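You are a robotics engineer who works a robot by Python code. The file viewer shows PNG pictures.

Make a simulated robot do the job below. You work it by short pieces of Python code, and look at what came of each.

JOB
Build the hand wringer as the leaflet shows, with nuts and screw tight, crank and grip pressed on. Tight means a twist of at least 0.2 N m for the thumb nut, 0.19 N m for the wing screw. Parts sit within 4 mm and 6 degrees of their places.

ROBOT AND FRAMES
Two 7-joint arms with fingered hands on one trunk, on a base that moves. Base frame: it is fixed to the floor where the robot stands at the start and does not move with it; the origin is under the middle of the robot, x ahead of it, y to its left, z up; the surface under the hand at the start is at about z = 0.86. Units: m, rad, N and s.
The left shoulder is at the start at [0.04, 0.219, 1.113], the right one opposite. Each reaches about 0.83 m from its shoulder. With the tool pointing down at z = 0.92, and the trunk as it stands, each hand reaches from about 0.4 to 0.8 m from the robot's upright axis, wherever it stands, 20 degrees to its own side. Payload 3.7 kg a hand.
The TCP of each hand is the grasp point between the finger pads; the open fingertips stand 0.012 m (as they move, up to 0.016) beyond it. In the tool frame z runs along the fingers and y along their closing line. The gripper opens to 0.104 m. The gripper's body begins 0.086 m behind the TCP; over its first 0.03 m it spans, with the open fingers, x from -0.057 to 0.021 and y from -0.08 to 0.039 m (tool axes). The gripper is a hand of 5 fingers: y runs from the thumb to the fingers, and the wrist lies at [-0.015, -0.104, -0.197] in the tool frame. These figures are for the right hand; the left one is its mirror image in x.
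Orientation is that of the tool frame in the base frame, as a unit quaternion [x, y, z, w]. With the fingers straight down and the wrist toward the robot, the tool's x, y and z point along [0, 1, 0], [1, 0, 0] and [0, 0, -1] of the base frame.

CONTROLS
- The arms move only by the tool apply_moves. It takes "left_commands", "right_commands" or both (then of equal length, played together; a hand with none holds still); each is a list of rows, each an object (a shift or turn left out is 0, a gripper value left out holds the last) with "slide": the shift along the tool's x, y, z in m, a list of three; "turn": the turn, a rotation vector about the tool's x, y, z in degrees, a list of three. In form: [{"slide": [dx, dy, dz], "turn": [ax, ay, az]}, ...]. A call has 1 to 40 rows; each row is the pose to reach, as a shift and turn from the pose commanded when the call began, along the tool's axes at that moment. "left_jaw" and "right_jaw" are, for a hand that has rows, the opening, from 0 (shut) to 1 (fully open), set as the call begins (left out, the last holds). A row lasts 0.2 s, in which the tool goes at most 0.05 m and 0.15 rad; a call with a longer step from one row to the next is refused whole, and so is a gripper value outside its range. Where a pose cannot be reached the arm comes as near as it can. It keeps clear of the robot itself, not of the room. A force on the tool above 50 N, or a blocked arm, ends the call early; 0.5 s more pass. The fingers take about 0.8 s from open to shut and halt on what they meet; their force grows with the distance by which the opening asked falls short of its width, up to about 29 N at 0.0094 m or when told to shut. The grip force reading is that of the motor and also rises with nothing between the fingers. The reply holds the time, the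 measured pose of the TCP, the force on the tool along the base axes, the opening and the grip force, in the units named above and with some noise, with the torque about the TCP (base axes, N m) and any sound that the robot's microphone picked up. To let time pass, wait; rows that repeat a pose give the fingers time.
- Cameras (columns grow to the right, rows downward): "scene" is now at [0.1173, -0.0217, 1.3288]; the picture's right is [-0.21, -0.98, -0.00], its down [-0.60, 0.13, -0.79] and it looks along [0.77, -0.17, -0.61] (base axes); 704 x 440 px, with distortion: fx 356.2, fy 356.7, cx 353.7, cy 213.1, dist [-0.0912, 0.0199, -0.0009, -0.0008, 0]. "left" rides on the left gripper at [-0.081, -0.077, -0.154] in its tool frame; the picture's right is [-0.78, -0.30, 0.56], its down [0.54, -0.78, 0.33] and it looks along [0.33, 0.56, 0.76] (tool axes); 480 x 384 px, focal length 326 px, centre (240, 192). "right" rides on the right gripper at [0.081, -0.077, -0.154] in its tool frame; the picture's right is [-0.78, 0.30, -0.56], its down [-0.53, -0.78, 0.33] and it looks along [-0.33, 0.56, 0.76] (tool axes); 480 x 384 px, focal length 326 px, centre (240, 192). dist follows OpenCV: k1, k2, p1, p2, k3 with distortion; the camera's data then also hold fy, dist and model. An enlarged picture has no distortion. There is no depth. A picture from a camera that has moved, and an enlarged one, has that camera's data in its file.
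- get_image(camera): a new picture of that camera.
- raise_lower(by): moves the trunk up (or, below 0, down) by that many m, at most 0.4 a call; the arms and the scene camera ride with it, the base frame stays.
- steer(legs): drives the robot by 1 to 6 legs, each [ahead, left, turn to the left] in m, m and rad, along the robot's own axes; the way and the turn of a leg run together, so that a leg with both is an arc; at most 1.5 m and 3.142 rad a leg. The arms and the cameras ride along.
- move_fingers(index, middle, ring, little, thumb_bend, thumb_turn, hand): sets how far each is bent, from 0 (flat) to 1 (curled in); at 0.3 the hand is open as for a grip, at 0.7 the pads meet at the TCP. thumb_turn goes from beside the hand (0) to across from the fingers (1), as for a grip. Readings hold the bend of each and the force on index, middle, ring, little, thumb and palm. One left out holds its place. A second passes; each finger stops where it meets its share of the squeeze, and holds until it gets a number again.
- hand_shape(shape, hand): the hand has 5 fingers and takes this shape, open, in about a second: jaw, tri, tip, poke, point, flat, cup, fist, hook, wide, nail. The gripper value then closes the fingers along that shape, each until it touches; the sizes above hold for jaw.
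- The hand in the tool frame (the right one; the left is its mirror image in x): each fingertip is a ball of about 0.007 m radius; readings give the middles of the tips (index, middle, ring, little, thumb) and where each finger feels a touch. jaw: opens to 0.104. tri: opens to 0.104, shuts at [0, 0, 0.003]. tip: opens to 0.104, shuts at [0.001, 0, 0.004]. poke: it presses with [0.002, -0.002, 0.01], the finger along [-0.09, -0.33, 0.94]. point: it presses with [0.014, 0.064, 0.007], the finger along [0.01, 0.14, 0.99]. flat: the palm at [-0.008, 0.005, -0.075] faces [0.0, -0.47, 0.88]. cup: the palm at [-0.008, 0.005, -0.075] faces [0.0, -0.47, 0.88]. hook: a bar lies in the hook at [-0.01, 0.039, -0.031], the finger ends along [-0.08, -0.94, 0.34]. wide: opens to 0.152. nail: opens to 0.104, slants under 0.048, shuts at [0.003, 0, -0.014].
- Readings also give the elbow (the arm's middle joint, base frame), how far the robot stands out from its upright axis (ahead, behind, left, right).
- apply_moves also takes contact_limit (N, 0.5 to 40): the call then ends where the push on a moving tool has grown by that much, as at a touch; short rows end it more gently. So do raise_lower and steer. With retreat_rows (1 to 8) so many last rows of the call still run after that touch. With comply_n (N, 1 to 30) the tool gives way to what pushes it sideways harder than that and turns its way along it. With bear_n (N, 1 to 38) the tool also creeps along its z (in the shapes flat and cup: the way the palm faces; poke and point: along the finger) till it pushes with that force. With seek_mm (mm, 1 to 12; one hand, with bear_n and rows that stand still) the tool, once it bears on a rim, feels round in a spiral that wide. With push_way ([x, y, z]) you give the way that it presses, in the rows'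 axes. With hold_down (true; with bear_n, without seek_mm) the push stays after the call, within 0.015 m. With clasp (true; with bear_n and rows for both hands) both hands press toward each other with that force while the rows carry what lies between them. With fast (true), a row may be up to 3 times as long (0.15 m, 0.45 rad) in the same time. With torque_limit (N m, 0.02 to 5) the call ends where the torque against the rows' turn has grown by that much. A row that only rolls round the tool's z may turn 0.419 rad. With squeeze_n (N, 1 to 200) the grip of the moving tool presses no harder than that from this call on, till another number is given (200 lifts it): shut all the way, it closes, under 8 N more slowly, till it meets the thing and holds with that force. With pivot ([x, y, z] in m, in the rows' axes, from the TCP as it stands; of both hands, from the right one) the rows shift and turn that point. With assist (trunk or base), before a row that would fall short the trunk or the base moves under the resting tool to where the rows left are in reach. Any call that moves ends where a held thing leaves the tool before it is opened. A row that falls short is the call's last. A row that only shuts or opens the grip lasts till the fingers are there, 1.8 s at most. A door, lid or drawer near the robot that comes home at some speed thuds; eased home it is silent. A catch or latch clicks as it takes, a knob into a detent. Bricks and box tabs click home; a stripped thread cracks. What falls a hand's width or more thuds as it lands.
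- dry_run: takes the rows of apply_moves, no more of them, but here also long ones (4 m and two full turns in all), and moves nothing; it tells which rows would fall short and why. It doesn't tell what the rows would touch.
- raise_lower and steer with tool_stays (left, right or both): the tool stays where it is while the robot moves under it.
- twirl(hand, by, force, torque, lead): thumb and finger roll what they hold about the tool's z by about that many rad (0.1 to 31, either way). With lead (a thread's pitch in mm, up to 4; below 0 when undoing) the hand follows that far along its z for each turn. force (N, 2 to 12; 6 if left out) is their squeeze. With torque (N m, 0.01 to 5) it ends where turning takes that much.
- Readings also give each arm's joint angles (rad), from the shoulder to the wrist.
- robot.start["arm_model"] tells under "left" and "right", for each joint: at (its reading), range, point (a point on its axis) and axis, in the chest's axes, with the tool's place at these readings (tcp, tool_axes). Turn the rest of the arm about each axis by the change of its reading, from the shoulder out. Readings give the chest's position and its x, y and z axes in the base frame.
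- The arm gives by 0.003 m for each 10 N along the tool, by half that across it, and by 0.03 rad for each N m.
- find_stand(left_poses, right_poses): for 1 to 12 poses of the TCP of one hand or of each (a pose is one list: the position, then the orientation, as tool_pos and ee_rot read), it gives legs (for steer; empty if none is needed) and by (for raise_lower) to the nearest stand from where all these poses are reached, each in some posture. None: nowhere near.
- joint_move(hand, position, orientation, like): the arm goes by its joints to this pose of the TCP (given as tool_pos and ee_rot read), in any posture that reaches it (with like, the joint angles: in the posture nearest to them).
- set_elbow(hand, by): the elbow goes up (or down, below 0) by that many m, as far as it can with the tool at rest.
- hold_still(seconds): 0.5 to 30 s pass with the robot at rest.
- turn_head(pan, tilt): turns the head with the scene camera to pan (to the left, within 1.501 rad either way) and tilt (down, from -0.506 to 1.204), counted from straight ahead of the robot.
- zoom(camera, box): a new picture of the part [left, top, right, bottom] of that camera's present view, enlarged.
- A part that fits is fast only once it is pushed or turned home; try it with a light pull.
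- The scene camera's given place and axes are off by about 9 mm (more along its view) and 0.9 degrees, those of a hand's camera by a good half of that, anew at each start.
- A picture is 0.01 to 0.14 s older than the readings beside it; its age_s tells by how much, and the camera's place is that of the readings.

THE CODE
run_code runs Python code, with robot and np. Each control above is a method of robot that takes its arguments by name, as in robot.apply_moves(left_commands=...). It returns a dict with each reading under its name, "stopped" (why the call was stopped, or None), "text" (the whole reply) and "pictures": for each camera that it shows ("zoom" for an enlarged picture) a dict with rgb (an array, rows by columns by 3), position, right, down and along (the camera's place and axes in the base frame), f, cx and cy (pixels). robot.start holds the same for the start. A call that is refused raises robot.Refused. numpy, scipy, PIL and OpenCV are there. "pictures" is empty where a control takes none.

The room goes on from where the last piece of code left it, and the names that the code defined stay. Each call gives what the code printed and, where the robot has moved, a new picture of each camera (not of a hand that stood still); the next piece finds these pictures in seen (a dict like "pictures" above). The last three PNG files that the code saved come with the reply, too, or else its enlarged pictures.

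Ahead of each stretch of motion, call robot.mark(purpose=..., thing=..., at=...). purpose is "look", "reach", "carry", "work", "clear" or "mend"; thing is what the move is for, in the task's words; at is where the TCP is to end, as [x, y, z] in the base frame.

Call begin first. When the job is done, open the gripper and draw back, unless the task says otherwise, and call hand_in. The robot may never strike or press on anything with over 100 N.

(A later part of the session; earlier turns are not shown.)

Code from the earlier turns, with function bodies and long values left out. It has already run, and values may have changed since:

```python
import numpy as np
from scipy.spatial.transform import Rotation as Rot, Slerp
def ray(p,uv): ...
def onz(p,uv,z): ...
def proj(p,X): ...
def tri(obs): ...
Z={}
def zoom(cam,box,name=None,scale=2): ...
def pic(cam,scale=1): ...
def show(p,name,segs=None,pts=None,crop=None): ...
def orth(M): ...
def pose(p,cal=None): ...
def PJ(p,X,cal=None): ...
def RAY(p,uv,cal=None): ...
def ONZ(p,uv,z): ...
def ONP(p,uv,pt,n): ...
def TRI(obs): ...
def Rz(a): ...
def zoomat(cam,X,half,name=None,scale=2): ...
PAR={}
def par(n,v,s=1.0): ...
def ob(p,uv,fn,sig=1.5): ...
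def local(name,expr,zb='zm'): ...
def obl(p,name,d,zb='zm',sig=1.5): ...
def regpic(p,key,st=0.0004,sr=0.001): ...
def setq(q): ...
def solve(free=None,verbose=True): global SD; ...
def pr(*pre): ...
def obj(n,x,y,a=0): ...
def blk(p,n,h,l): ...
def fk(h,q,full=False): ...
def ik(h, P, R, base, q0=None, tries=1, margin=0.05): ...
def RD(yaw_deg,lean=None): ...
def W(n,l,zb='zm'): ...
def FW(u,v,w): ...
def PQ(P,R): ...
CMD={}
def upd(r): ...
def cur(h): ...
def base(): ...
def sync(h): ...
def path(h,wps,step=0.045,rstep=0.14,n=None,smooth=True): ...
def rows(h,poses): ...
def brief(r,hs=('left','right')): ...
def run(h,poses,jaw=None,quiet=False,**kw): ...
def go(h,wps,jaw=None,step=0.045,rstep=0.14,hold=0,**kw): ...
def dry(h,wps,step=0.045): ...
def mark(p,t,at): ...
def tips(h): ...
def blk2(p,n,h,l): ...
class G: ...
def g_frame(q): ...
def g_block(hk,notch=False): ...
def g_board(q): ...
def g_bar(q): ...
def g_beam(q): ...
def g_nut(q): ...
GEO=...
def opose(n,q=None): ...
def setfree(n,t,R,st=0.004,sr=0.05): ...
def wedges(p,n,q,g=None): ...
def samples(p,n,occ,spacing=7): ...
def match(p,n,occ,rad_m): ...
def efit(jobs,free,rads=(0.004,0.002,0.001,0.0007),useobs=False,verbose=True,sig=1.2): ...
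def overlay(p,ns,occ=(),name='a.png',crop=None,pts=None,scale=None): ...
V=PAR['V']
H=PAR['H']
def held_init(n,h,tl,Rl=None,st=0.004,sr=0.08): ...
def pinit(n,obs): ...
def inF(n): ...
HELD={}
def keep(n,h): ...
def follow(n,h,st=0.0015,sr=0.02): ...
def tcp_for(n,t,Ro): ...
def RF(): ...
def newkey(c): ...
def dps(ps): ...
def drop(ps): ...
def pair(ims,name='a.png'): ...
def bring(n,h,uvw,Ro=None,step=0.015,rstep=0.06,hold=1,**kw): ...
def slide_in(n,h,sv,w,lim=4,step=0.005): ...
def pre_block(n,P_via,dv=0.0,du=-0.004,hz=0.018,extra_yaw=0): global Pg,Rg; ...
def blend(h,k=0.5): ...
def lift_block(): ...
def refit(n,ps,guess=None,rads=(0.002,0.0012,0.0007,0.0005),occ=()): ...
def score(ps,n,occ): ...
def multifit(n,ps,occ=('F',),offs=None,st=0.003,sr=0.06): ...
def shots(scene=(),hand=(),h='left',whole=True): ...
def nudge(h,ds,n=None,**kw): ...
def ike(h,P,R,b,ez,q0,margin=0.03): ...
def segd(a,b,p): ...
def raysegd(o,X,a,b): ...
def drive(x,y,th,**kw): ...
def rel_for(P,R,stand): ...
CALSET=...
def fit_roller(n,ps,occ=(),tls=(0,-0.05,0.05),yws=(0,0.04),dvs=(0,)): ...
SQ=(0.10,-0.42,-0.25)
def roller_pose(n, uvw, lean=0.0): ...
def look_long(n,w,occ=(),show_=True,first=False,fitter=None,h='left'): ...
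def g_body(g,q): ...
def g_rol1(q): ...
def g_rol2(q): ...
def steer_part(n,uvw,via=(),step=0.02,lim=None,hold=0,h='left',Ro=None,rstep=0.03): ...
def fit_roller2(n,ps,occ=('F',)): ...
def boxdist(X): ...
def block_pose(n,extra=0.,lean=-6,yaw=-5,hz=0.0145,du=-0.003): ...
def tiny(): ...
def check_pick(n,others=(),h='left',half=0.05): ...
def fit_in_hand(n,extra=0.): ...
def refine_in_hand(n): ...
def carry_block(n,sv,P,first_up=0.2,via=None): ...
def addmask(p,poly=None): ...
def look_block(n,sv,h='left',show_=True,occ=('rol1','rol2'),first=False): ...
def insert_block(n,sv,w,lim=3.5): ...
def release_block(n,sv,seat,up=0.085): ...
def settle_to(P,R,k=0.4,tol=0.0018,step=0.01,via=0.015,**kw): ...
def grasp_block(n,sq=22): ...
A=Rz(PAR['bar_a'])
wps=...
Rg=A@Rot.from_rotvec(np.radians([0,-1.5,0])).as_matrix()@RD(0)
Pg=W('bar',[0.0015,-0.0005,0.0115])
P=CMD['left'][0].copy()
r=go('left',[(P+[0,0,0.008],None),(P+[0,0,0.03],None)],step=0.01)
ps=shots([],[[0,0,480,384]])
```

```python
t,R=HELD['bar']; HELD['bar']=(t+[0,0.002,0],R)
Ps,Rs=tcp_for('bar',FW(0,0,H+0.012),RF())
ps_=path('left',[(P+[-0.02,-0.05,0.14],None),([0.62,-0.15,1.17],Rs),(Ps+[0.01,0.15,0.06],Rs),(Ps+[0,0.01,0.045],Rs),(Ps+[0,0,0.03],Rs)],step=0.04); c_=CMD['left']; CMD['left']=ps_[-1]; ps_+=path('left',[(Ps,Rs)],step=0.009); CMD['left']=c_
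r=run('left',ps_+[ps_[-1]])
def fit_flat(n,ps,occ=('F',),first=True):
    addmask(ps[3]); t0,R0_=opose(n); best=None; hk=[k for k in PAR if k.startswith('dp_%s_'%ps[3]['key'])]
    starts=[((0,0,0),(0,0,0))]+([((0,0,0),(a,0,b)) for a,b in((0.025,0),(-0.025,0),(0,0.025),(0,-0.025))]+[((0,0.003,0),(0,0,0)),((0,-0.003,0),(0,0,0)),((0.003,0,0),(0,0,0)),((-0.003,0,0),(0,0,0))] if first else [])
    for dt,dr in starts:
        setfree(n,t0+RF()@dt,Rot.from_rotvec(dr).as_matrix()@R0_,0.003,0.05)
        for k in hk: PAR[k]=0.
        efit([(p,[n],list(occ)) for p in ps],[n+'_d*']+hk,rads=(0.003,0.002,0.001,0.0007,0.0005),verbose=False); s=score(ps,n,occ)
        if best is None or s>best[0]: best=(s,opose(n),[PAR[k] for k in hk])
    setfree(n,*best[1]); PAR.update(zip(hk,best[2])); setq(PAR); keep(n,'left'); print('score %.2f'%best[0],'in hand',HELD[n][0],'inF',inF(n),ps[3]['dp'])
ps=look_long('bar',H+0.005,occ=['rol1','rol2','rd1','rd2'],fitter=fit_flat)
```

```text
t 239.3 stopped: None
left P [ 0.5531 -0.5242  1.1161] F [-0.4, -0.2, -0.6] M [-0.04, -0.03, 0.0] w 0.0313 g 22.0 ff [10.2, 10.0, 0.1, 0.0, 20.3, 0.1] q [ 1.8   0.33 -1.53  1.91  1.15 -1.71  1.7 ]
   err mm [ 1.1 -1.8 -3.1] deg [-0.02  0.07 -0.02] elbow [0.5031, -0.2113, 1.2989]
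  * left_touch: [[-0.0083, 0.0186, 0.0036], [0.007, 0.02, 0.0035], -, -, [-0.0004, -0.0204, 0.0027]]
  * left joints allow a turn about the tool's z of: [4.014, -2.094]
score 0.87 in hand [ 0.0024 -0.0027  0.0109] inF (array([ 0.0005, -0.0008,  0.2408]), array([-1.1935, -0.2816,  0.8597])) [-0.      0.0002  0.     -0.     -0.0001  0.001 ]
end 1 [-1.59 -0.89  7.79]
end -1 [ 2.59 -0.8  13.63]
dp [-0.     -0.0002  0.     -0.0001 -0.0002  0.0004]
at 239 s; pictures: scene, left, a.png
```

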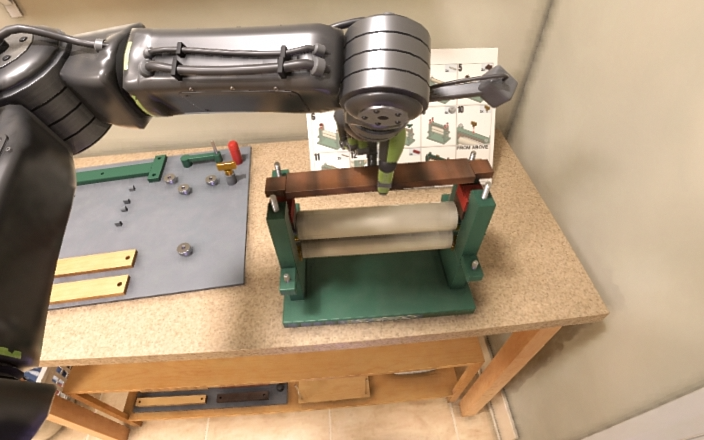

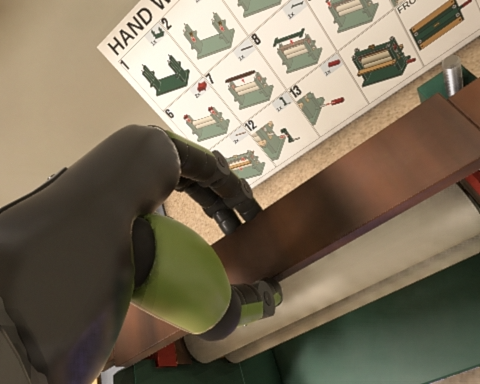

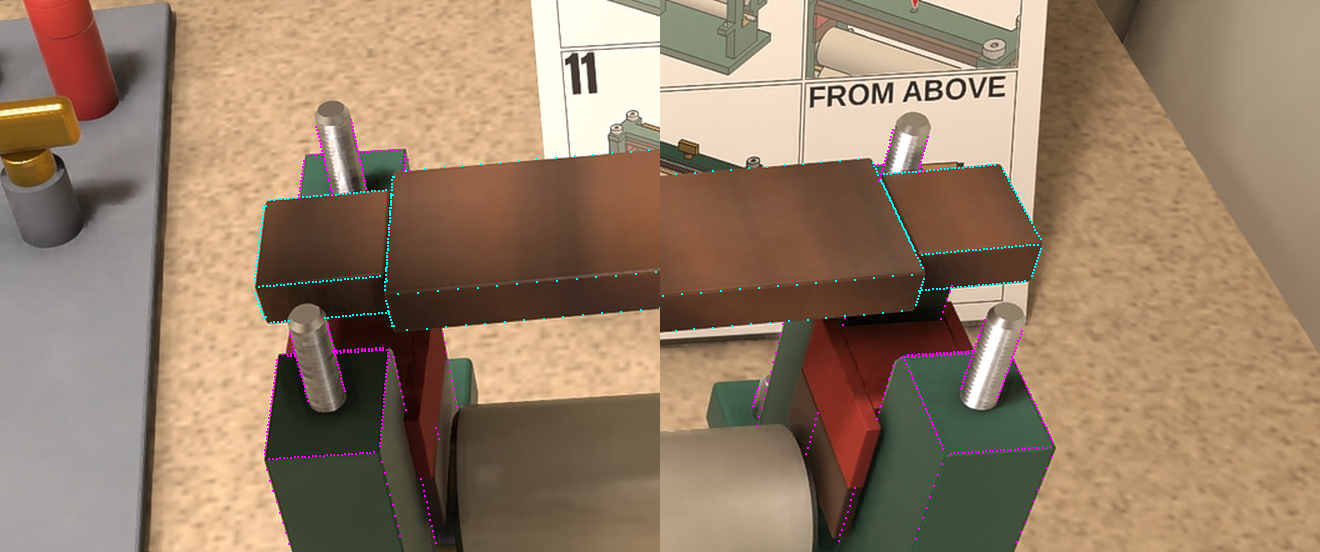

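```python
def insert_long(n,w,lim=3.5,uv=(0,0),fine=0.0025,mouth=None,nfix=3):
    t,_=inF(n); tt,R=opose(n); dR=RF()@R.T; P,Rc=CMD['left']; Pm,_=cur('left'); off=dR@(Pm-tt)+(P-Pm); R1=dR@Rc
    mouth=H-0.005 if mouth is None else mouth
    fr=list(np.arange(1,nfix+1)/nfix); ws=[t[2]-0.0015*f for f in fr]; x=ws[-1]
    while x>w+1e-4:
        x=max(w,x-(fine if x>mouth else 0.004)); ws.append(x); fr.append(1.0)
    ps_=[(FW(t[0]+(uv[0]-t[0])*f,t[1]+(uv[1]-t[1])*f,x)+off*f+(P-tt)*(1-f),Slerp([0,1],Rot.from_matrix([Rc,R1]))(f).as_matrix()) for x,f in zip(ws,fr)]
    r=run('left',ps_,contact_limit=lim); follow(n,'left'); print('now',np.round(inF(n)[0]*1000,1)); return r
r=insert_long('bar',0.2085)
ps=look_long('bar',0.215,occ=['rol1','rol2','rd1','rd2'],fitter=lambda n,ps:fit_flat(n,ps,first=False))
```

```text
t 242.7 stopped: stopped in row 13 (left hand): the force on the tool changed by as much as was asked; the commanded pose now lies on the row's line, as far along as the tool got
left P [ 0.5517 -0.5216  1.087 ] F [-1.1, -0.2, 0.1] M [-0.02, 0.04, 0.06] w 0.0309 g 22.2 ff [10.3, 10.3, 0.1, 0.0, 20.9, 0.0] q [ 1.74  0.32 -1.57  1.93  1.09 -1.7   1.72]
   err mm [0.1 0.1 0.2] deg [-0.01 -0.26  0.28] elbow [0.5059, -0.2109, 1.28]
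  * left_touch: [[-0.009, 0.019, 0.004], [0.008, 0.019, 0.0048], -, -, [-0.0012, -0.0208, 0.0029]]
  * left joints allow a turn about the tool's z of: [4.014, -2.094]
  * stopped in row 13 (left hand): the force on the tool changed by as much as was asked; the commanded pose now lies on the row's line, as far along as the tool got
now [ -1.1   1.9 211.8]
score 0.83 in hand [ 0.0016 -0.0024  0.0105] inF (array([-0.0008,  0.0011,  0.2121]), array([0.1344, 0.5596, 0.0612])) [-0.0004  0.0001 -0.0001 -0.0001 -0.0007 -0.0001]
end 1 [ -0.91   1.06 -17.67]
end -1 [ -0.61   1.06 -18.33]
dp [-0.     -0.0002 -0.0001 -0.0001 -0.0003  0.0006]
at 243 s; pictures: scene, left, a.png
```

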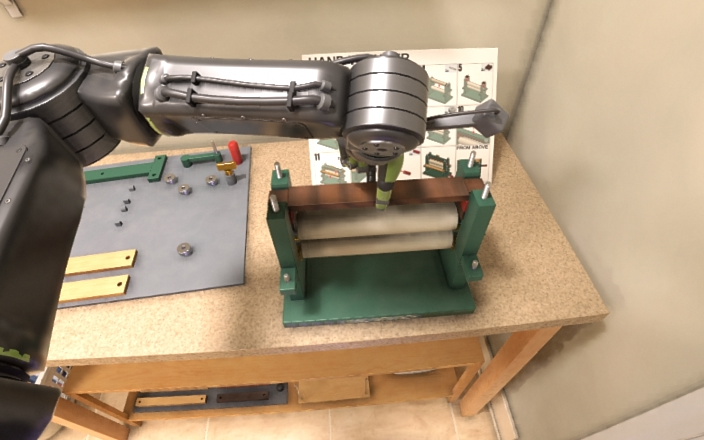

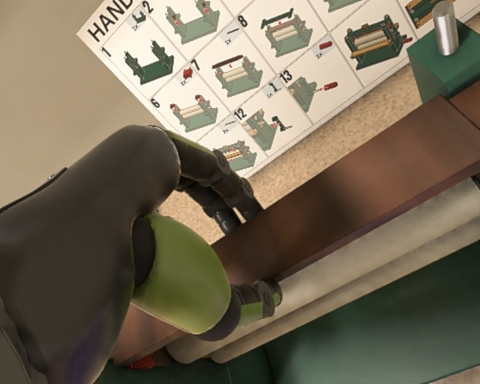

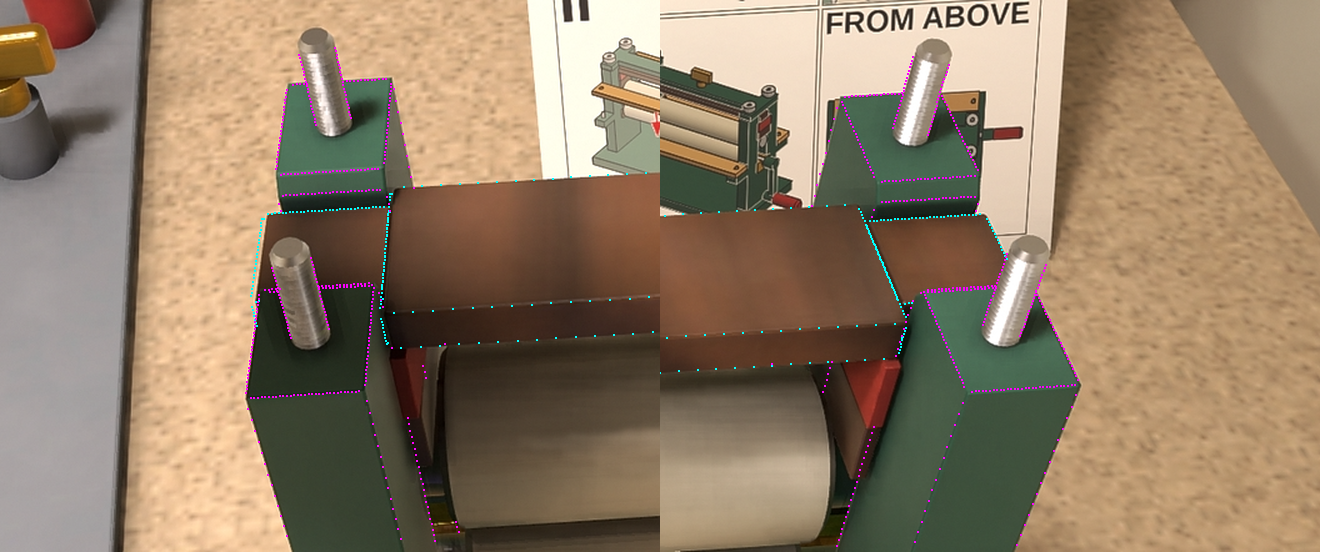

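```python
r=nudge('left',[(0.0006,-0.0008,0),(0.0006,-0.0008,-0.0012),(0.0006,-0.0008,-0.0024)],quiet=True)
mark('clear','pressure bar',FW(0,0,H+0.06))
r=run('left',[CMD['left']]*3,jaw=0.5,quiet=True)
P,R=CMD['left']; r=go('left',[(P+[0,0,0.03],None),(P+[0,0.005,0.08],None)],step=0.035,quiet=True)
setfree('bar',FW(0,0,0.2096),RF(),0.002,0.02)
ps=shots([(FW(0,V,0.215),0.05),(FW(0,-V-0.01,0.215),0.05),(FW(0,0,H-0.06),0.17)],[[0,0,480,384]]); addmask(ps[3])
efit([(p,['F'],['rol1','rol2','bar','rd1','rd2']) for p in ps],dps(ps),rads=(0.003,0.0015,0.001,0.0007),verbose=False)
efit([(p,['bar'],['F']) for p in ps],['bar_d*'],rads=(0.002,0.001,0.0007)); print(inF('bar')); drop(ps)
SB=(0.21,-0.12,-0.3)
A=Rz(PAR['beam_a']); Rg=A@Rot.from_rotvec(np.radians([0,-1.5,0])).as_matrix()@RD(0); Pg=W('beam',[0.0005,0,0.0115])
mark('reach','top beam',Pg)
Pp,Rp=rel_for(Pg+[-0.08,-0.05,0.29],Rg,SB); print(Pp)
r=go('left',[(Pp,Rp)],step=0.045,quiet=True)
r=drive(*SB)
wps=[(Pg+[-0.02,-0.01,0.12],Rg),(Pg+[0,0,0.06],Rg),(Pg+[0,0,0.03],Rg)]
dry('left',wps)
r=go('left',wps,step=0.035,hold=1)
ps=shots([(W('beam',[0,-0.03,0]),0.11)],[[0,0,480,384]]); pair([overlay(ps[0],['beam'],scale=1,name=None),overlay(ps[1],['beam'],scale=1.15,pts=tips('left'),name=None)]); drop(ps)
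print(np.round((tips('left')-W('beam',[0,0,0]))@A*1000,1).tolist())
```

```text
s123/bar 115:92% s123/bar 100:81% s123/bar 175:97% l124/bar 134:34% 
(array([ 0.0003, -0.0001,  0.211 ]), array([-0.0212,  0.3409, -0.065 ]))
[ 0.7384 -0.2131  1.1696]
stand [0.2076, -0.1224, -0.299] None L [0.8618 0.0473 1.171 ] out [0.634, 0.296, 0.545, 0.429]
every row is in reach
left fingertips at the last pose, as now bent (base frame): [[0.971, 0.098, 0.907], [0.971, 0.116, 0.907], [0.929, 0.131, 0.965], [0.928, 0.142, 0.972], [0.904, 0.105, 0.907]]
t 254.8 stopped: None
left P [0.9383 0.1038 0.9101] F [-0.4, -0.7, 0.3] M [-0.01, 0.0, 0.01] w 0.0518 g 0.1 ff [0.0, 0.1, 0.1, 0.0, 0.0, 0.0] q [ 1.35  0.93 -1.61  1.17  1.04 -0.79  0.81]
   err mm [-1.  -1.7  0.5] deg [ 0.15  0.2  -0.04] elbow [0.572, 0.2454, 1.1808]
  * left joints allow a turn about the tool's z of: [1.047, -1.396]
[[32.5, -10.2, 38.8], [32.9, 7.6, 38.9], [-8.6, 23.2, 97.0], [-10.1, 33.7, 104.3], [-34.5, -1.5, 38.1]]
at 255 s; pictures: scene, right, left, a.png
```

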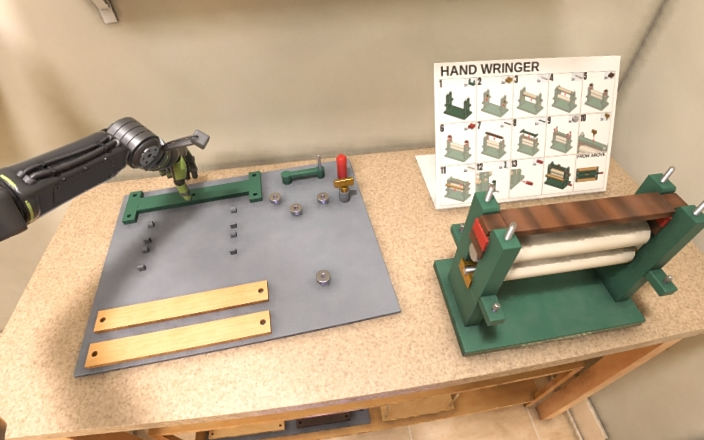

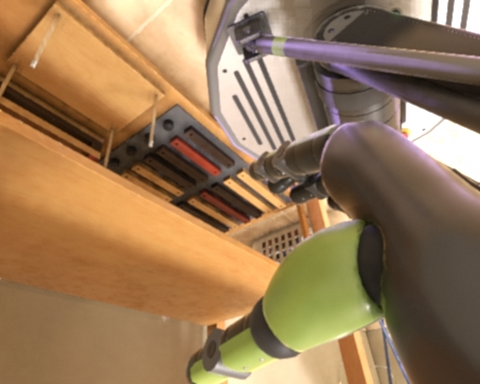

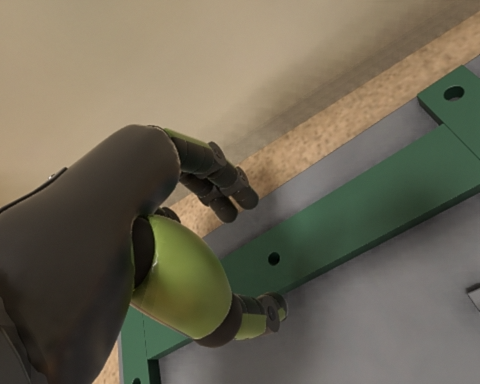

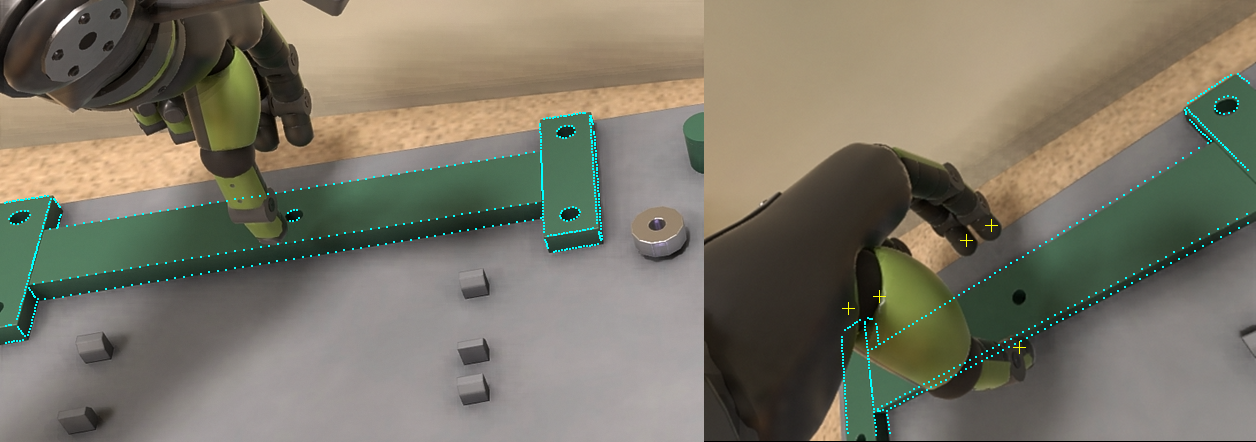

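```python
FAR=shots([(np.array([0.92,-0.17,0.895]),0.06),(np.array([0.865,-0.235,0.895]),0.035),(np.array([0.86,-0.12,0.88]),0.045),(W('beam',[0,-0.14,0]),0.045),(W('beam',[0,0.14,0]),0.045),(FW(0,0,0.15),0.17)],[[220,220,330,308],[400,50,480,140]])
blend('left',0.6)
r=go('left',[(Pg+[0,0,0.014],Rg)],step=0.01,jaw=0.46,quiet=True)
r=go('left',[(Pg-[0,0,0.003],Rg)],step=0.003,contact_limit=2.5)
print(np.round((tips('left')-W('beam',[0,0,0]))@A*1000,1).tolist())
r=run('left',[CMD['left']]*2,jaw=0.0,squeeze_n=200); print(r['left_fingertips'])
setfree('beam',*opose('beam')); keep('beam','left'); print(HELD['beam'][0])
mark('carry','top beam',FW(0,0,H+0.012))
P=CMD['left'][0].copy()
r=go('left',[(P+[0,0,0.008],None),(P+[0,0,0.03],None)],step=0.008); print(r['left_fingertips'])
follow('beam','left'); ps=shots([(W('beam',[0,0,0.02]),0.12)],[[0,0,480,384]]); addmask(ps[1]); pair([overlay(ps[0],['beam'],scale=1,name=None),overlay(ps[1],['beam'],scale=1.15,name=None)]); drop(ps)
```

```text
t 257.6 stopped: stopped in row 6 (left hand): the force on the tool changed by as much as was asked; the commanded pose now lies on the row's line, as far along as the tool got
left P [0.9398 0.1058 0.8806] F [-0.3, 1.3, 2.4] M [0.0, 0.08, 0.0] w 0.0472 g 0.1 ff [0.1, 0.1, 0.0, 0.1, 2.0, 0.0] q [ 1.29  0.9  -1.6   1.1   1.03 -0.73  0.81]
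   err mm [0.5 0.3 4. ] deg [ 0.23  0.29 -0.04] elbow [0.5742, 0.2332, 1.1652]
  * left_touch: [-, -, -, -, [-0.0031, -0.0359, 0.0118]]
  * left joints allow a turn about the tool's z of: [0.349, -1.222]
  * stopped in row 6 (left hand): the force on the tool changed by as much as was asked; the commanded pose now lies on the row's line, as far along as the tool got
[[32.4, -8.9, 8.9], [32.2, 9.3, 9.6], [-7.4, 26.0, 68.4], [-8.4, 35.6, 74.9], [-30.3, 1.5, 8.4]]
t 259.3 stopped: None
left P [0.9393 0.1054 0.8803] F [0.1, -2.3, 0.7] M [0.01, 0.01, -0.05] w 0.0310 g 29.1 ff [14.3, 13.6, 0.1, 0.1, 29.0, 0.0] q [ 1.28  0.9  -1.6   1.11  1.03 -0.73  0.81]
   err mm [-0.5 -0.4 -0.3] deg [-0.16 -0.16 -0.16] elbow [0.5763, 0.2379, 1.1674]
  * left_mean force: [-0.59, -0.48, 1.71]
  * left_touch: [[-0.0088, 0.0202, 0.0041], [0.0084, 0.02, 0.0029], -, -, [0.0006, -0.0201, 0.003]]
  * right_mean force: [-0.11, -0.13, -0.12]
  * left joints allow a turn about the tool's z of: [0.349, -1.222]
[[-0.01, 0.0234, 0.0041], [0.0087, 0.0239, 0.003], [0.0248, -0.0065, -0.0621], [0.0364, -0.0071, -0.0685], [-0.0003, -0.025, 0.0031]]
[ 0.0001 -0.0007  0.0122]
t 260.5 stopped: None
left P [0.9391 0.1073 0.91  ] F [-0.3, -0.6, -5.1] M [0.01, 0.01, 0.01] w 0.0302 g 28.9 ff [13.7, 13.1, 0.1, 0.0, 26.9, 0.0] q [ 1.33  0.93 -1.58  1.16  1.04 -0.8   0.79]
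   err mm [-0.7  1.5 -0.6] deg [-0.08 -0.08 -0.  ] elbow [0.5735, 0.2445, 1.1765]
  * left_touch: [[-0.008, 0.0194, 0.0045], [0.0105, 0.0202, 0.0031], -, -, [-0.0006, -0.0198, 0.0036]]
  * left joints allow a turn about the tool's z of: [1.047, -1.396]
[[-0.0084, 0.0234, 0.0042], [0.01, 0.0237, 0.0029], [0.0245, -0.0042, -0.0654], [0.0372, -0.0064, -0.0704], [-0.0003, -0.025, 0.0031]]
at 260 s; pictures: scene, left, a.png
```

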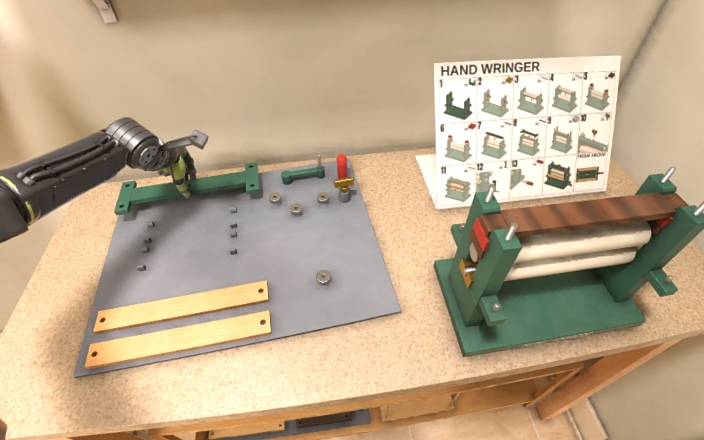

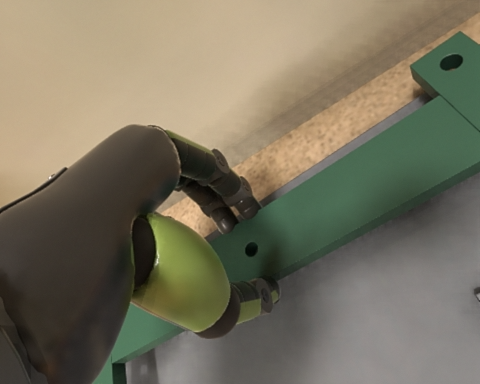

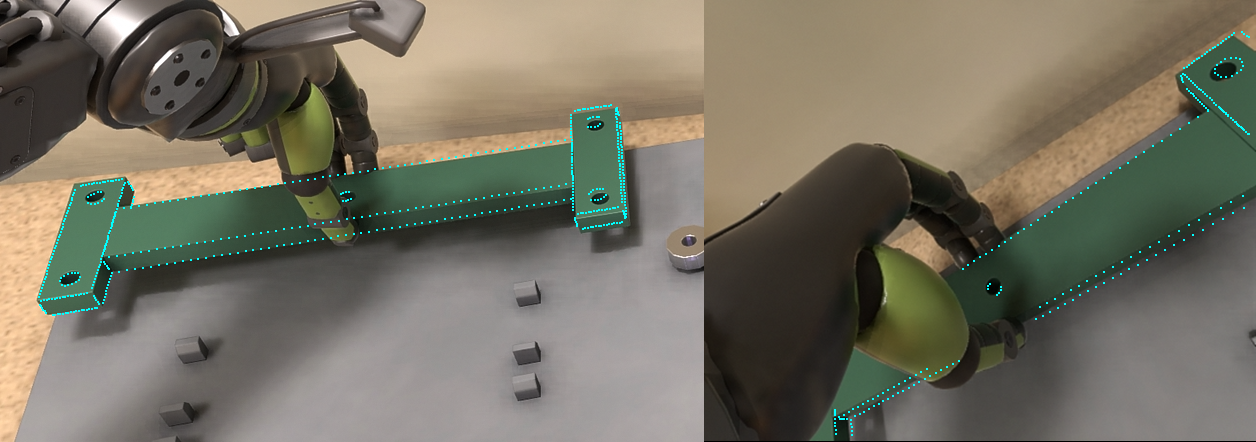

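```python
P,R=CMD['left']
r=go('left',[(P+[-0.03,-0.01,0.1],None),(P+[-0.13,-0.03,0.27],None)],step=0.035,quiet=True)
r=drive(*SQ)
Ps,Rs=tcp_for('beam',FW(0,0,H+0.038),RF())
ps_=path('left',[(Ps+[0.03,0.1,0.04],Rs),(Ps+[0,0.01,0.03],Rs),(Ps+[0,0,0.018],Rs)],step=0.03); c_=CMD['left']; CMD['left']=ps_[-1]; ps_+=path('left',[(Ps,Rs)],step=0.007); CMD['left']=c_
r=run('left',ps_+[ps_[-1]])
# refine the beam's sizes from the views in which it lay on the mat
GEO['beam0']=g_beam; obj('beam0',PAR['beam_x'],PAR['beam_y'],PAR['beam_a'])
JB=[(FAR[3],['beam0'],[]),(FAR[4],['beam0'],[]),(FAR[6],['beam0'],[]),(FAR[7],['beam0'],[]),(CALSET[0][0],['beam0'],['rol2']),(CALSET[2][0],['beam0'],[]),(Z['l_all'],['beam0'],[]),(FAR[5],['F'],['bar','rol1','rol2']),(FAR[2],['nB','nC','nD'],[])]
efit(JB,['beam0_*','mU','mt2','mh','mw','mr','mr2']+dps(FAR),rads=(0.002,0.001,0.0007,0.0005)); pr('beam0','m')
ps=look_long('beam',H+0.025,occ=['rol1','rol2','bar','rd1','rd2'],fitter=fit_flat)
```

```text
stand [0.1006, -0.4239, -0.245] None L [ 0.6892 -0.1961  1.1805] out [0.572, 0.297, 0.57, 0.43]
t 269.7 stopped: None
left P [ 0.55   -0.52    1.1445] F [0.2, -0.3, -5.2] M [-0.02, -0.03, 0.03] w 0.0294 g 28.5 ff [13.8, 13.1, 0.1, 0.0, 27.1, 0.0] q [ 1.84  0.34 -1.48  1.9   1.2  -1.76  1.66]
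   err mm [-0.8  1.  -0.1] deg [ 0.3  -0.25  0.01] elbow [0.5005, -0.2122, 1.3061]
  * left_touch: [[-0.0087, 0.0204, 0.0035], [0.0087, 0.0198, 0.0046], -, -, [0.0002, -0.021, 0.0023]]
  * left joints allow a turn about the tool's z of: [3.84, -2.094]
s127/beam0 296:82% s127/beam0 282:93% l128/beam0 49:90% l128/beam0 132:97% s47/beam0 292:93% l48/beam0 163:23% l0/beam0 167:83% s127/F 268:92% s127/nB 76:74% s127/nC 77:87% s127/nD 62:92% 
mt 0.0038±0.0010; mh 0.0117±0.0001; mU 0.0468±0.0001; mt2 0.0138±0.0000; mw 0.0200±0.0001; mr 0.0049±0.0001; mr2 0.0045±0.0001; beam0_x 0.9385±0.0001; beam0_y 0.1057±0.0001; beam0_a 0.0213±0.0007
score 0.88 in hand [-0.001   0.0001  0.015 ] inF (array([ 0.0001, -0.0001,  0.2652]), array([ 0.453 , -0.8765, -0.1506])) [-0.0002 -0.0012  0.0002  0.0025 -0.0003  0.0001]
end 1 [ 0.44 -0.09 36.2 ]
end -1 [-0.28 -0.08 33.98]
dp [-0.     -0.0001 -0.      0.0004 -0.0001  0.0001]
at 270 s; pictures: scene, right, left, a.png
```

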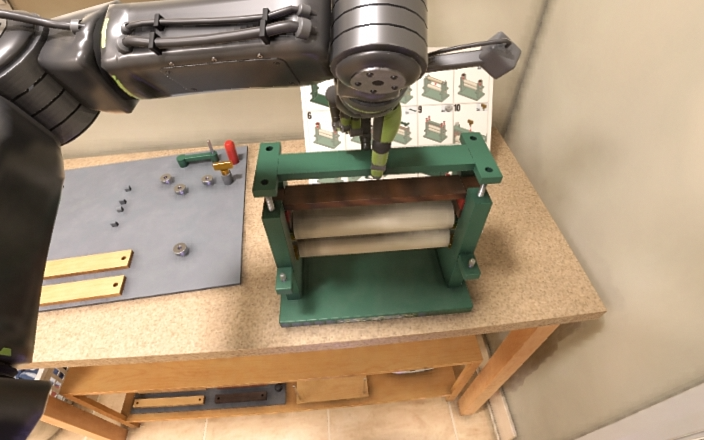

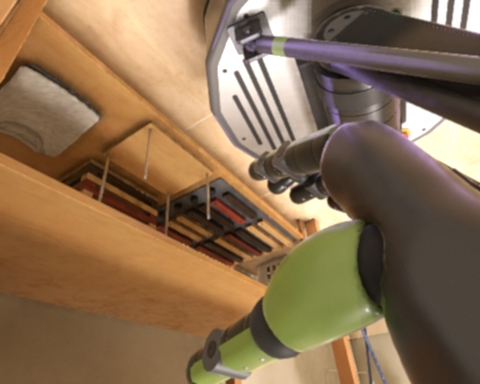

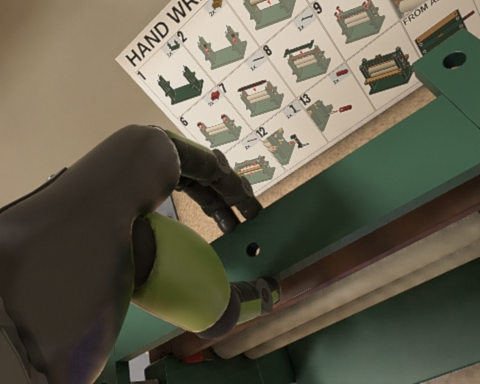

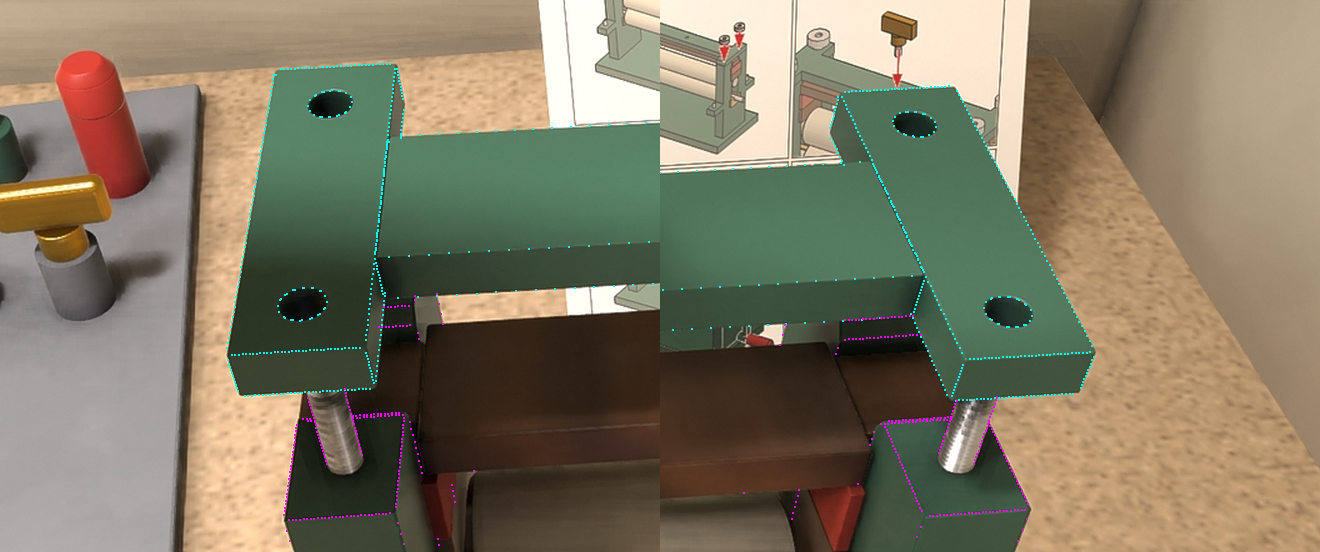

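```python
r=insert_long('beam',H-0.001,lim=4,fine=0.0018,mouth=H+0.018,nfix=2)
ps=look_long('beam',H+0.01,occ=['rol1','rol2','bar','rd1','rd2'],fitter=lambda n,ps:fit_flat(n,ps,first=False))
```

```text
t 272.0 stopped: stopped in row 9 (left hand): the force on the tool changed by as much as was asked; the commanded pose now lies on the row's line, as far along as the tool got
left P [ 0.5525 -0.5206  1.1344] F [-0.1, -0.5, -3.6] M [0.03, 0.0, -0.02] w 0.0288 g 29.1 ff [13.9, 13.9, 0.1, 0.1, 28.2, 0.1] q [ 1.81  0.35 -1.48  1.91  1.18 -1.75  1.66]
   err mm [ 1.5  0.2 25.8] deg [ 0.24 -0.17 -0.14] elbow [0.501, -0.2056, 1.3028]
  * left_touch: [[-0.0087, 0.0202, 0.0054], [0.0082, 0.0196, 0.0039], -, -, [0.0004, -0.02, 0.0027]]
  * left joints allow a turn about the tool's z of: [3.84, -2.094]
  * stopped in row 9 (left hand): the force on the tool changed by as much as was asked; the commanded pose now lies on the row's line, as far along as the tool got
now [  2.4  -0.6 255.1]
score 0.89 in hand [ 0.     -0.0015  0.0136] inF (array([0.0008, 0.0004, 0.2564]), array([ 0.039 , -0.0363, -1.7239])) [-0.0002 -0.0008  0.0001  0.002  -0.0001  0.0001]
end 1 [ 4.98  0.29 26.43]
end -1 [-3.44  0.42 26.24]
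dp [-0.0001 -0.0002  0.      0.0002 -0.0002  0.0002]
at 272 s; pictures: scene, left, a.png
```

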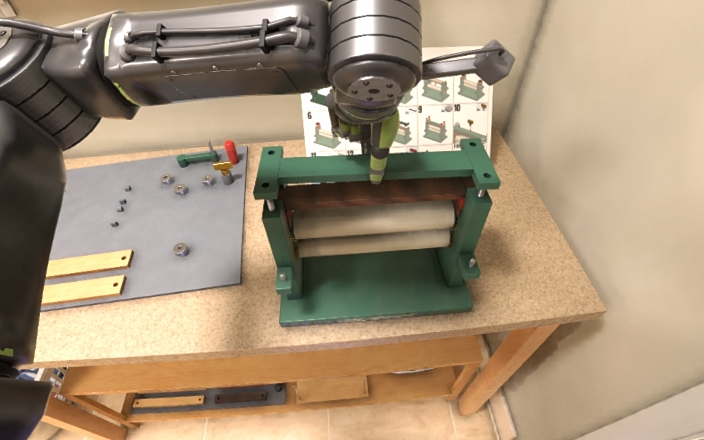

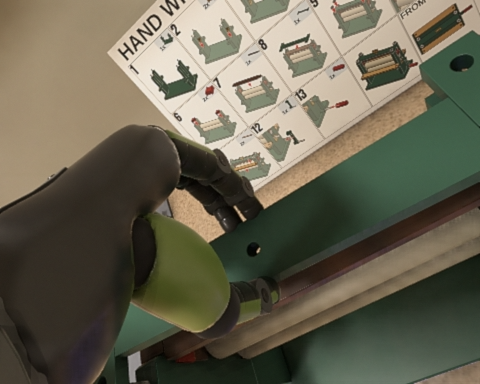

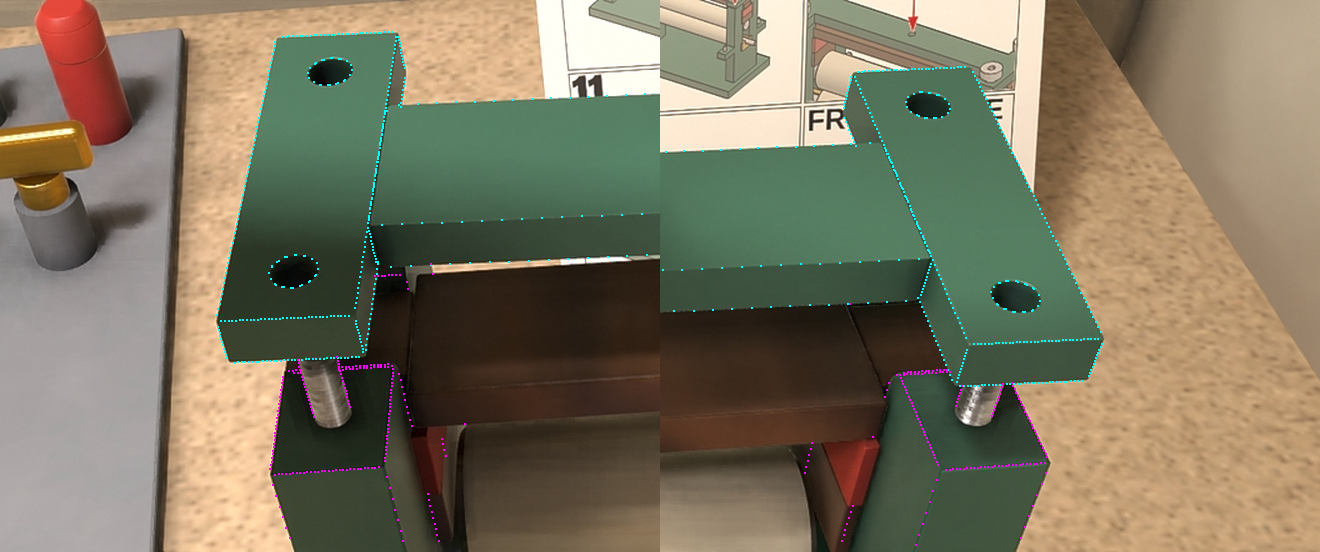

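```python
PAR['sl']=0.026
mark('mend','top beam',FW(0,0,H+0.012))
def align_long(n,w,uv=(0,0),rows_=4):
    t,_=inF(n); tt,R=opose(n); dR=RF()@R.T; P,Rc=CMD['left']; Pm,_=cur('left'); off=dR@(Pm-tt)+(P-Pm); R1=dR@Rc
    ps_=[(FW(t[0]+(uv[0]-t[0])*f,t[1]+(uv[1]-t[1])*f,t[2]+(w-t[2])*min(1,2*f))+off*f+(P-tt)*(1-f),Slerp([0,1],Rot.from_matrix([Rc,R1]))(f).as_matrix()) for f in np.arange(1,rows_+1)/rows_]
    return run('left',ps_+[ps_[-1]])
r=align_long('beam',H+0.028)
OC=['rol1','rol2','bar','rd1','rd2']
ps=look_long('beam',H+0.02,occ=OC,fitter=lambda n,ps:fit_flat(n,ps,first=False),show_=False); tiny()
```

```text
t 273.0 stopped: None
left P [ 0.5505 -0.5204  1.1369] F [-0.1, -0.5, -4.0] M [0.01, -0.02, 0.02] w 0.0284 g 29.3 ff [14.1, 13.8, 0.1, 0.0, 27.8, 0.0] q [ 1.82  0.34 -1.48  1.9   1.2  -1.77  1.69]
   err mm [-1.2  0.4  0.8] deg [-0.13 -0.03 -0.02] elbow [0.5001, -0.2087, 1.3013]
  * left_touch: [[-0.0089, 0.0198, 0.0038], [0.0075, 0.0196, 0.0038], -, -, [-0.0003, -0.0197, 0.0027]]
  * left joints allow a turn about the tool's z of: [3.84, -2.094]
score 0.88 in hand [-0.0006 -0.0006  0.0136] inF (array([-0.0003, -0.0003,  0.2589]), array([-0.197 , -0.0465,  0.3619])) [-0.0004 -0.0004 -0.      0.0009 -0.0006 -0.0003]
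end 1 [-1.23 -0.26 28.35]
end -1 [ 0.54 -0.25 29.32]
dp [-0.0001 -0.0001 -0.0001  0.0003 -0.0003  0.0003]
at 273 s; pictures: scene, a.png
```

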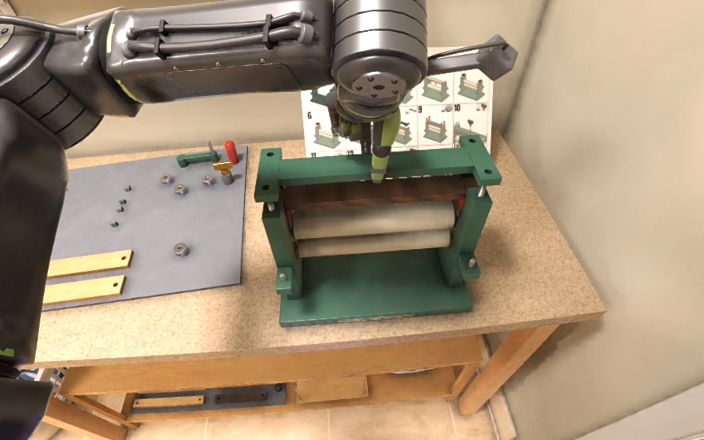

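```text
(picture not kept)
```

```python
mark('carry','top beam',FW(0,0,H+0.012))
r=insert_long('beam',H-0.001,lim=5,fine=0.002,mouth=H+0.018,nfix=2)
ps=look_long('beam',H+0.01,occ=OC,fitter=lambda n,ps:fit_flat(n,ps,first=False))
```

```text
t 276.4 stopped: stopped in row 12 (left hand): the force on the tool changed by as much as was asked; the commanded pose now lies on the row's line, as far along as the tool got
left P [ 0.5503 -0.5203  1.1083] F [-1.6, -1.0, -2.5] M [0.0, 0.01, -0.05] w 0.0291 g 28.6 ff [13.6, 13.3, 0.1, 0.1, 28.1, 0.1] q [ 1.77  0.34 -1.51  1.93  1.14 -1.74  1.72]
   err mm [-1.8  0.4  2.1] deg [-0.09  0.01  0.18] elbow [0.5031, -0.21, 1.2847]
  * left_touch: [[-0.0094, 0.0199, 0.0043], [0.0075, 0.0195, 0.0044], -, -, [-0.0011, -0.0203, 0.0043]]
  * left joints allow a turn about the tool's z of: [4.014, -2.094]
  * stopped in row 12 (left hand): the force on the tool changed by as much as was asked; the commanded pose now lies on the row's line, as far along as the tool got
now [ -0.6  -0.1 230.3]
score 0.85 in hand [-0.0005  0.0004  0.0134] inF (array([ 0.0004, -0.    ,  0.2305]), array([ 0.0474, -0.0393,  0.2297])) [-0.0005 -0.0003 -0.0001  0.0009 -0.0008 -0.0001]
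end 1 [-0.16 -0.03  0.55]
end -1 [ 0.97 -0.02  0.32]
dp [-0.0001 -0.0002 -0.      0.0003 -0.0001  0.0001]
at 276 s; pictures: scene, left, a.png
```

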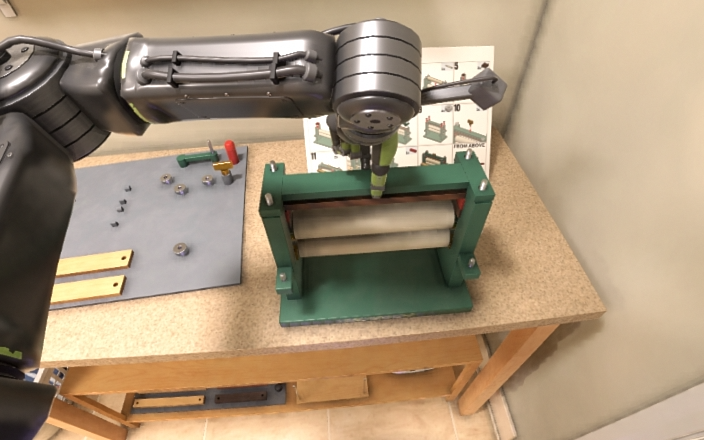

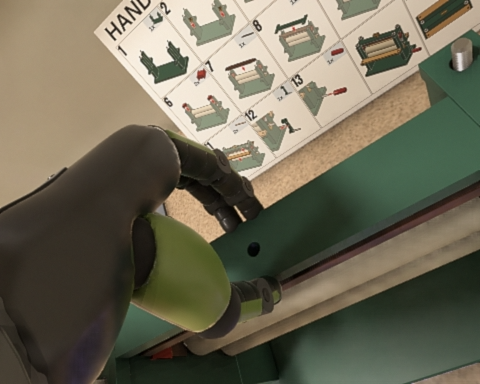

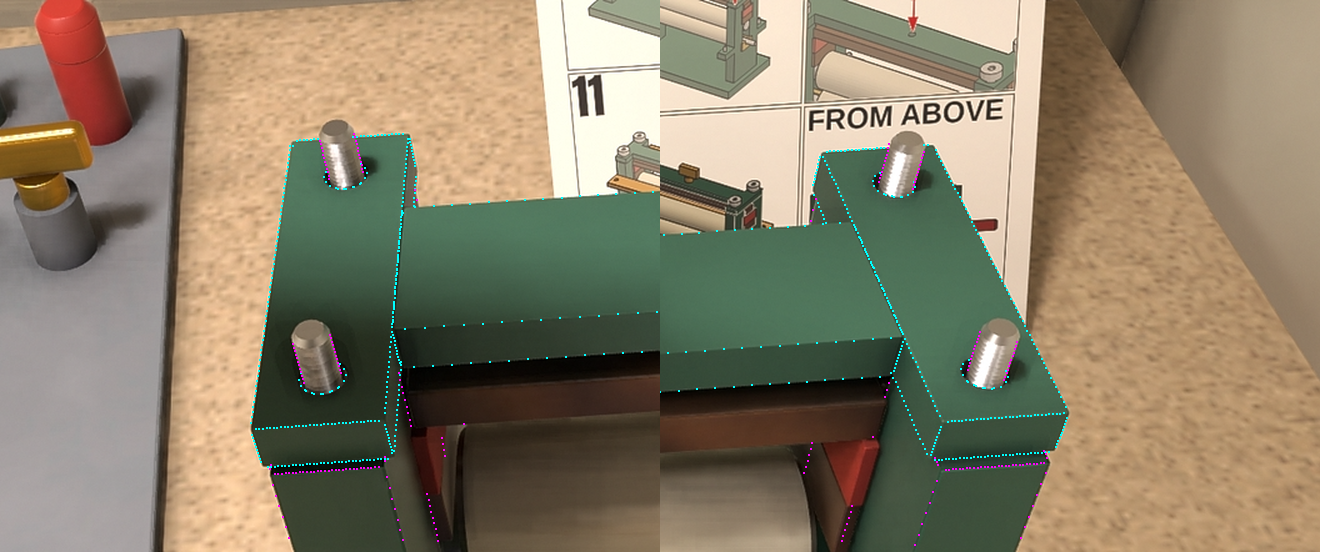

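```python
r=nudge('left',[(0,0,-0.0008)],quiet=True)
mark('clear','top beam',FW(0,0,H+0.08))
r=run('left',[CMD['left']]*3,jaw=0.52,quiet=True)
P,R=CMD['left']; r=go('left',[(P+[0,0,0.03],None),(P+[0,0.005,0.065],None)],step=0.035,quiet=True)
setfree('beam',FW(0,0,H),RF(),0.001,0.01)
ps=shots([(FW(0,V,H),0.055),(FW(0,-V,H),0.055),(FW(0,0,H-0.06),0.17),(FW(-0.033,-V,H+0.02),0.012),(FW(-0.033,V,H+0.02),0.012)],[[0,0,480,384]]); addmask(ps[-1])
efit([(p,['F'],['rol1','rol2','bar','rd1','rd2','beam']) for p in ps],dps(ps),rads=(0.003,0.0015,0.001,0.0007),verbose=False)
efit([(p,['beam','bar'],['F']) for p in ps[:3]+ps[-1:]],['beam_d*','bar_d*'],rads=(0.0015,0.001,0.0007)); print(inF('beam'),inF('bar'))
print(ps[3]['f'],PJ(ps[3],np.array([FW(-0.033-0.004,-V,H+0.015),FW(-0.033-0.004,-V,H+0.025)]))/2)
pair([overlay(p,[],name=None,scale=2.5,crop=(630,250,1130,850),pts=[FW(-0.033,s_*V,H+0.026),FW(-0.033,s_*V,H+0.0117)]) for p,s_ in ((ps[3],-1),(ps[4],1))]); drop(ps)
```

```text
s139/beam 238:83% s139/bar 44:59% s139/beam 241:87% s139/bar 47:79% s139/beam 256:95% s139/bar 101:93% l140/beam 143:92% l140/bar 70:83% 
(array([0.0001, 0.0001, 0.2306]), array([ 0.0151, -0.0659,  0.2436])) (array([ 0.0003, -0.0001,  0.2113]), array([0.31  , 0.5767, 0.0124]))
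4950.7 [[352.6591 291.322 ]
 [380.1699 212.0492]]
at 279 s; pictures: scene, left, a.png
```

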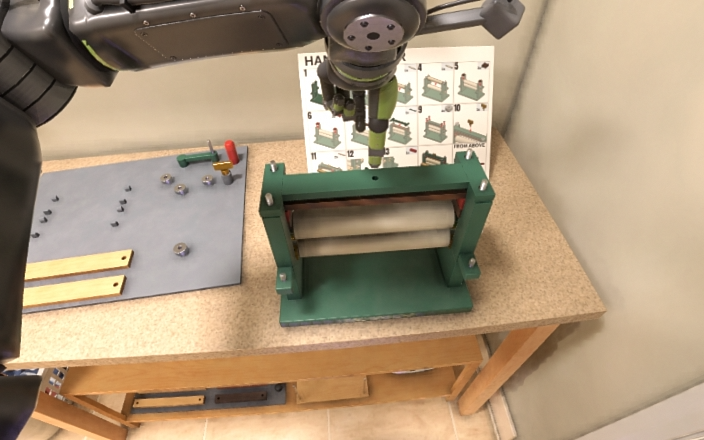

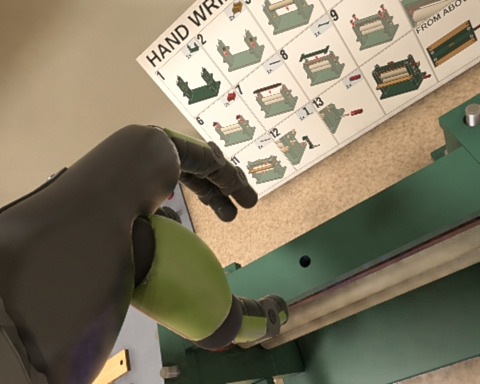

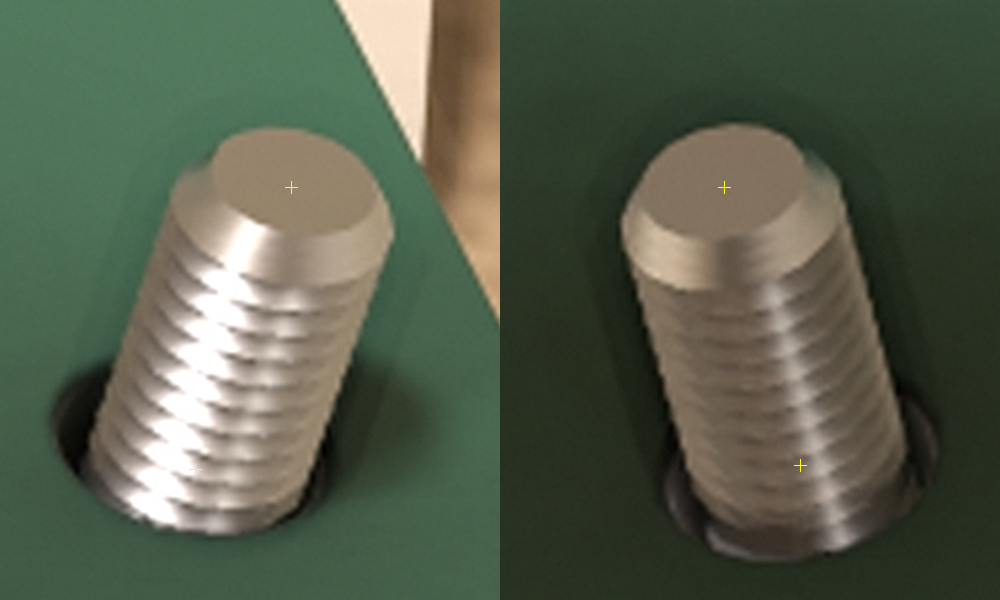

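```python
YN=-55
mark('reach','thumb nut',W('nA',[0,0,0.013]))
r=upd(robot.hand_shape(shape='tip',hand='left')); print(r['left_fingertips']); blend('left')
Rg=RD(YN); Pg=W('nA',[0,0,0.0135])
r=go('left',[([0.58,-0.40,1.18],RD(-25)),([0.63,-0.22,1.15],Rg),(Pg+[0,0,0.13],Rg),(Pg+[0,0,0.06],Rg),(Pg+[0,0,0.028],Rg)],step=0.04,jaw=0.38,hold=1); print(r['left_fingertips'])
check_pick('nA',half=0.04)
```

```text
[[-0.0002, 0.0578, 0.0028], [0.0099, -0.0042, -0.0428], [0.0248, -0.0063, -0.0548], [0.0364, -0.0074, -0.0619], [0.001, -0.0591, 0.0018]]
t 284.5 stopped: None
left P [ 0.6635 -0.1543  0.9078] F [0.1, -0.7, -0.6] M [-0.02, -0.01, -0.02] w 0.0378 g 0.1 ff [0.0, 0.0, 0.0, 0.0, 0.0, 0.0] q [ 1.19  1.32 -1.49  1.53  1.92 -0.74 -0.74]
   err mm [ 2.  -0.1 -1.8] deg [-0.25  0.04  0.02] elbow [0.3544, 0.0497, 1.196]
  * left joints allow a turn about the tool's z of: [2.269, -3.316]
[[-0.0002, 0.0272, 0.0043], [0.009, -0.0045, -0.0469], [0.0248, -0.0063, -0.0548], [0.0362, -0.0074, -0.0616], [-0.0003, -0.0276, 0.0029]]
[[17.5, -22.5, 35.5], [6.8, 8.9, 86.6], [18.7, 19.5, 94.4], [27.5, 27.0, 101.2], [-14.1, 22.3, 36.7]]
at 285 s; pictures: scene, left, a.png
```

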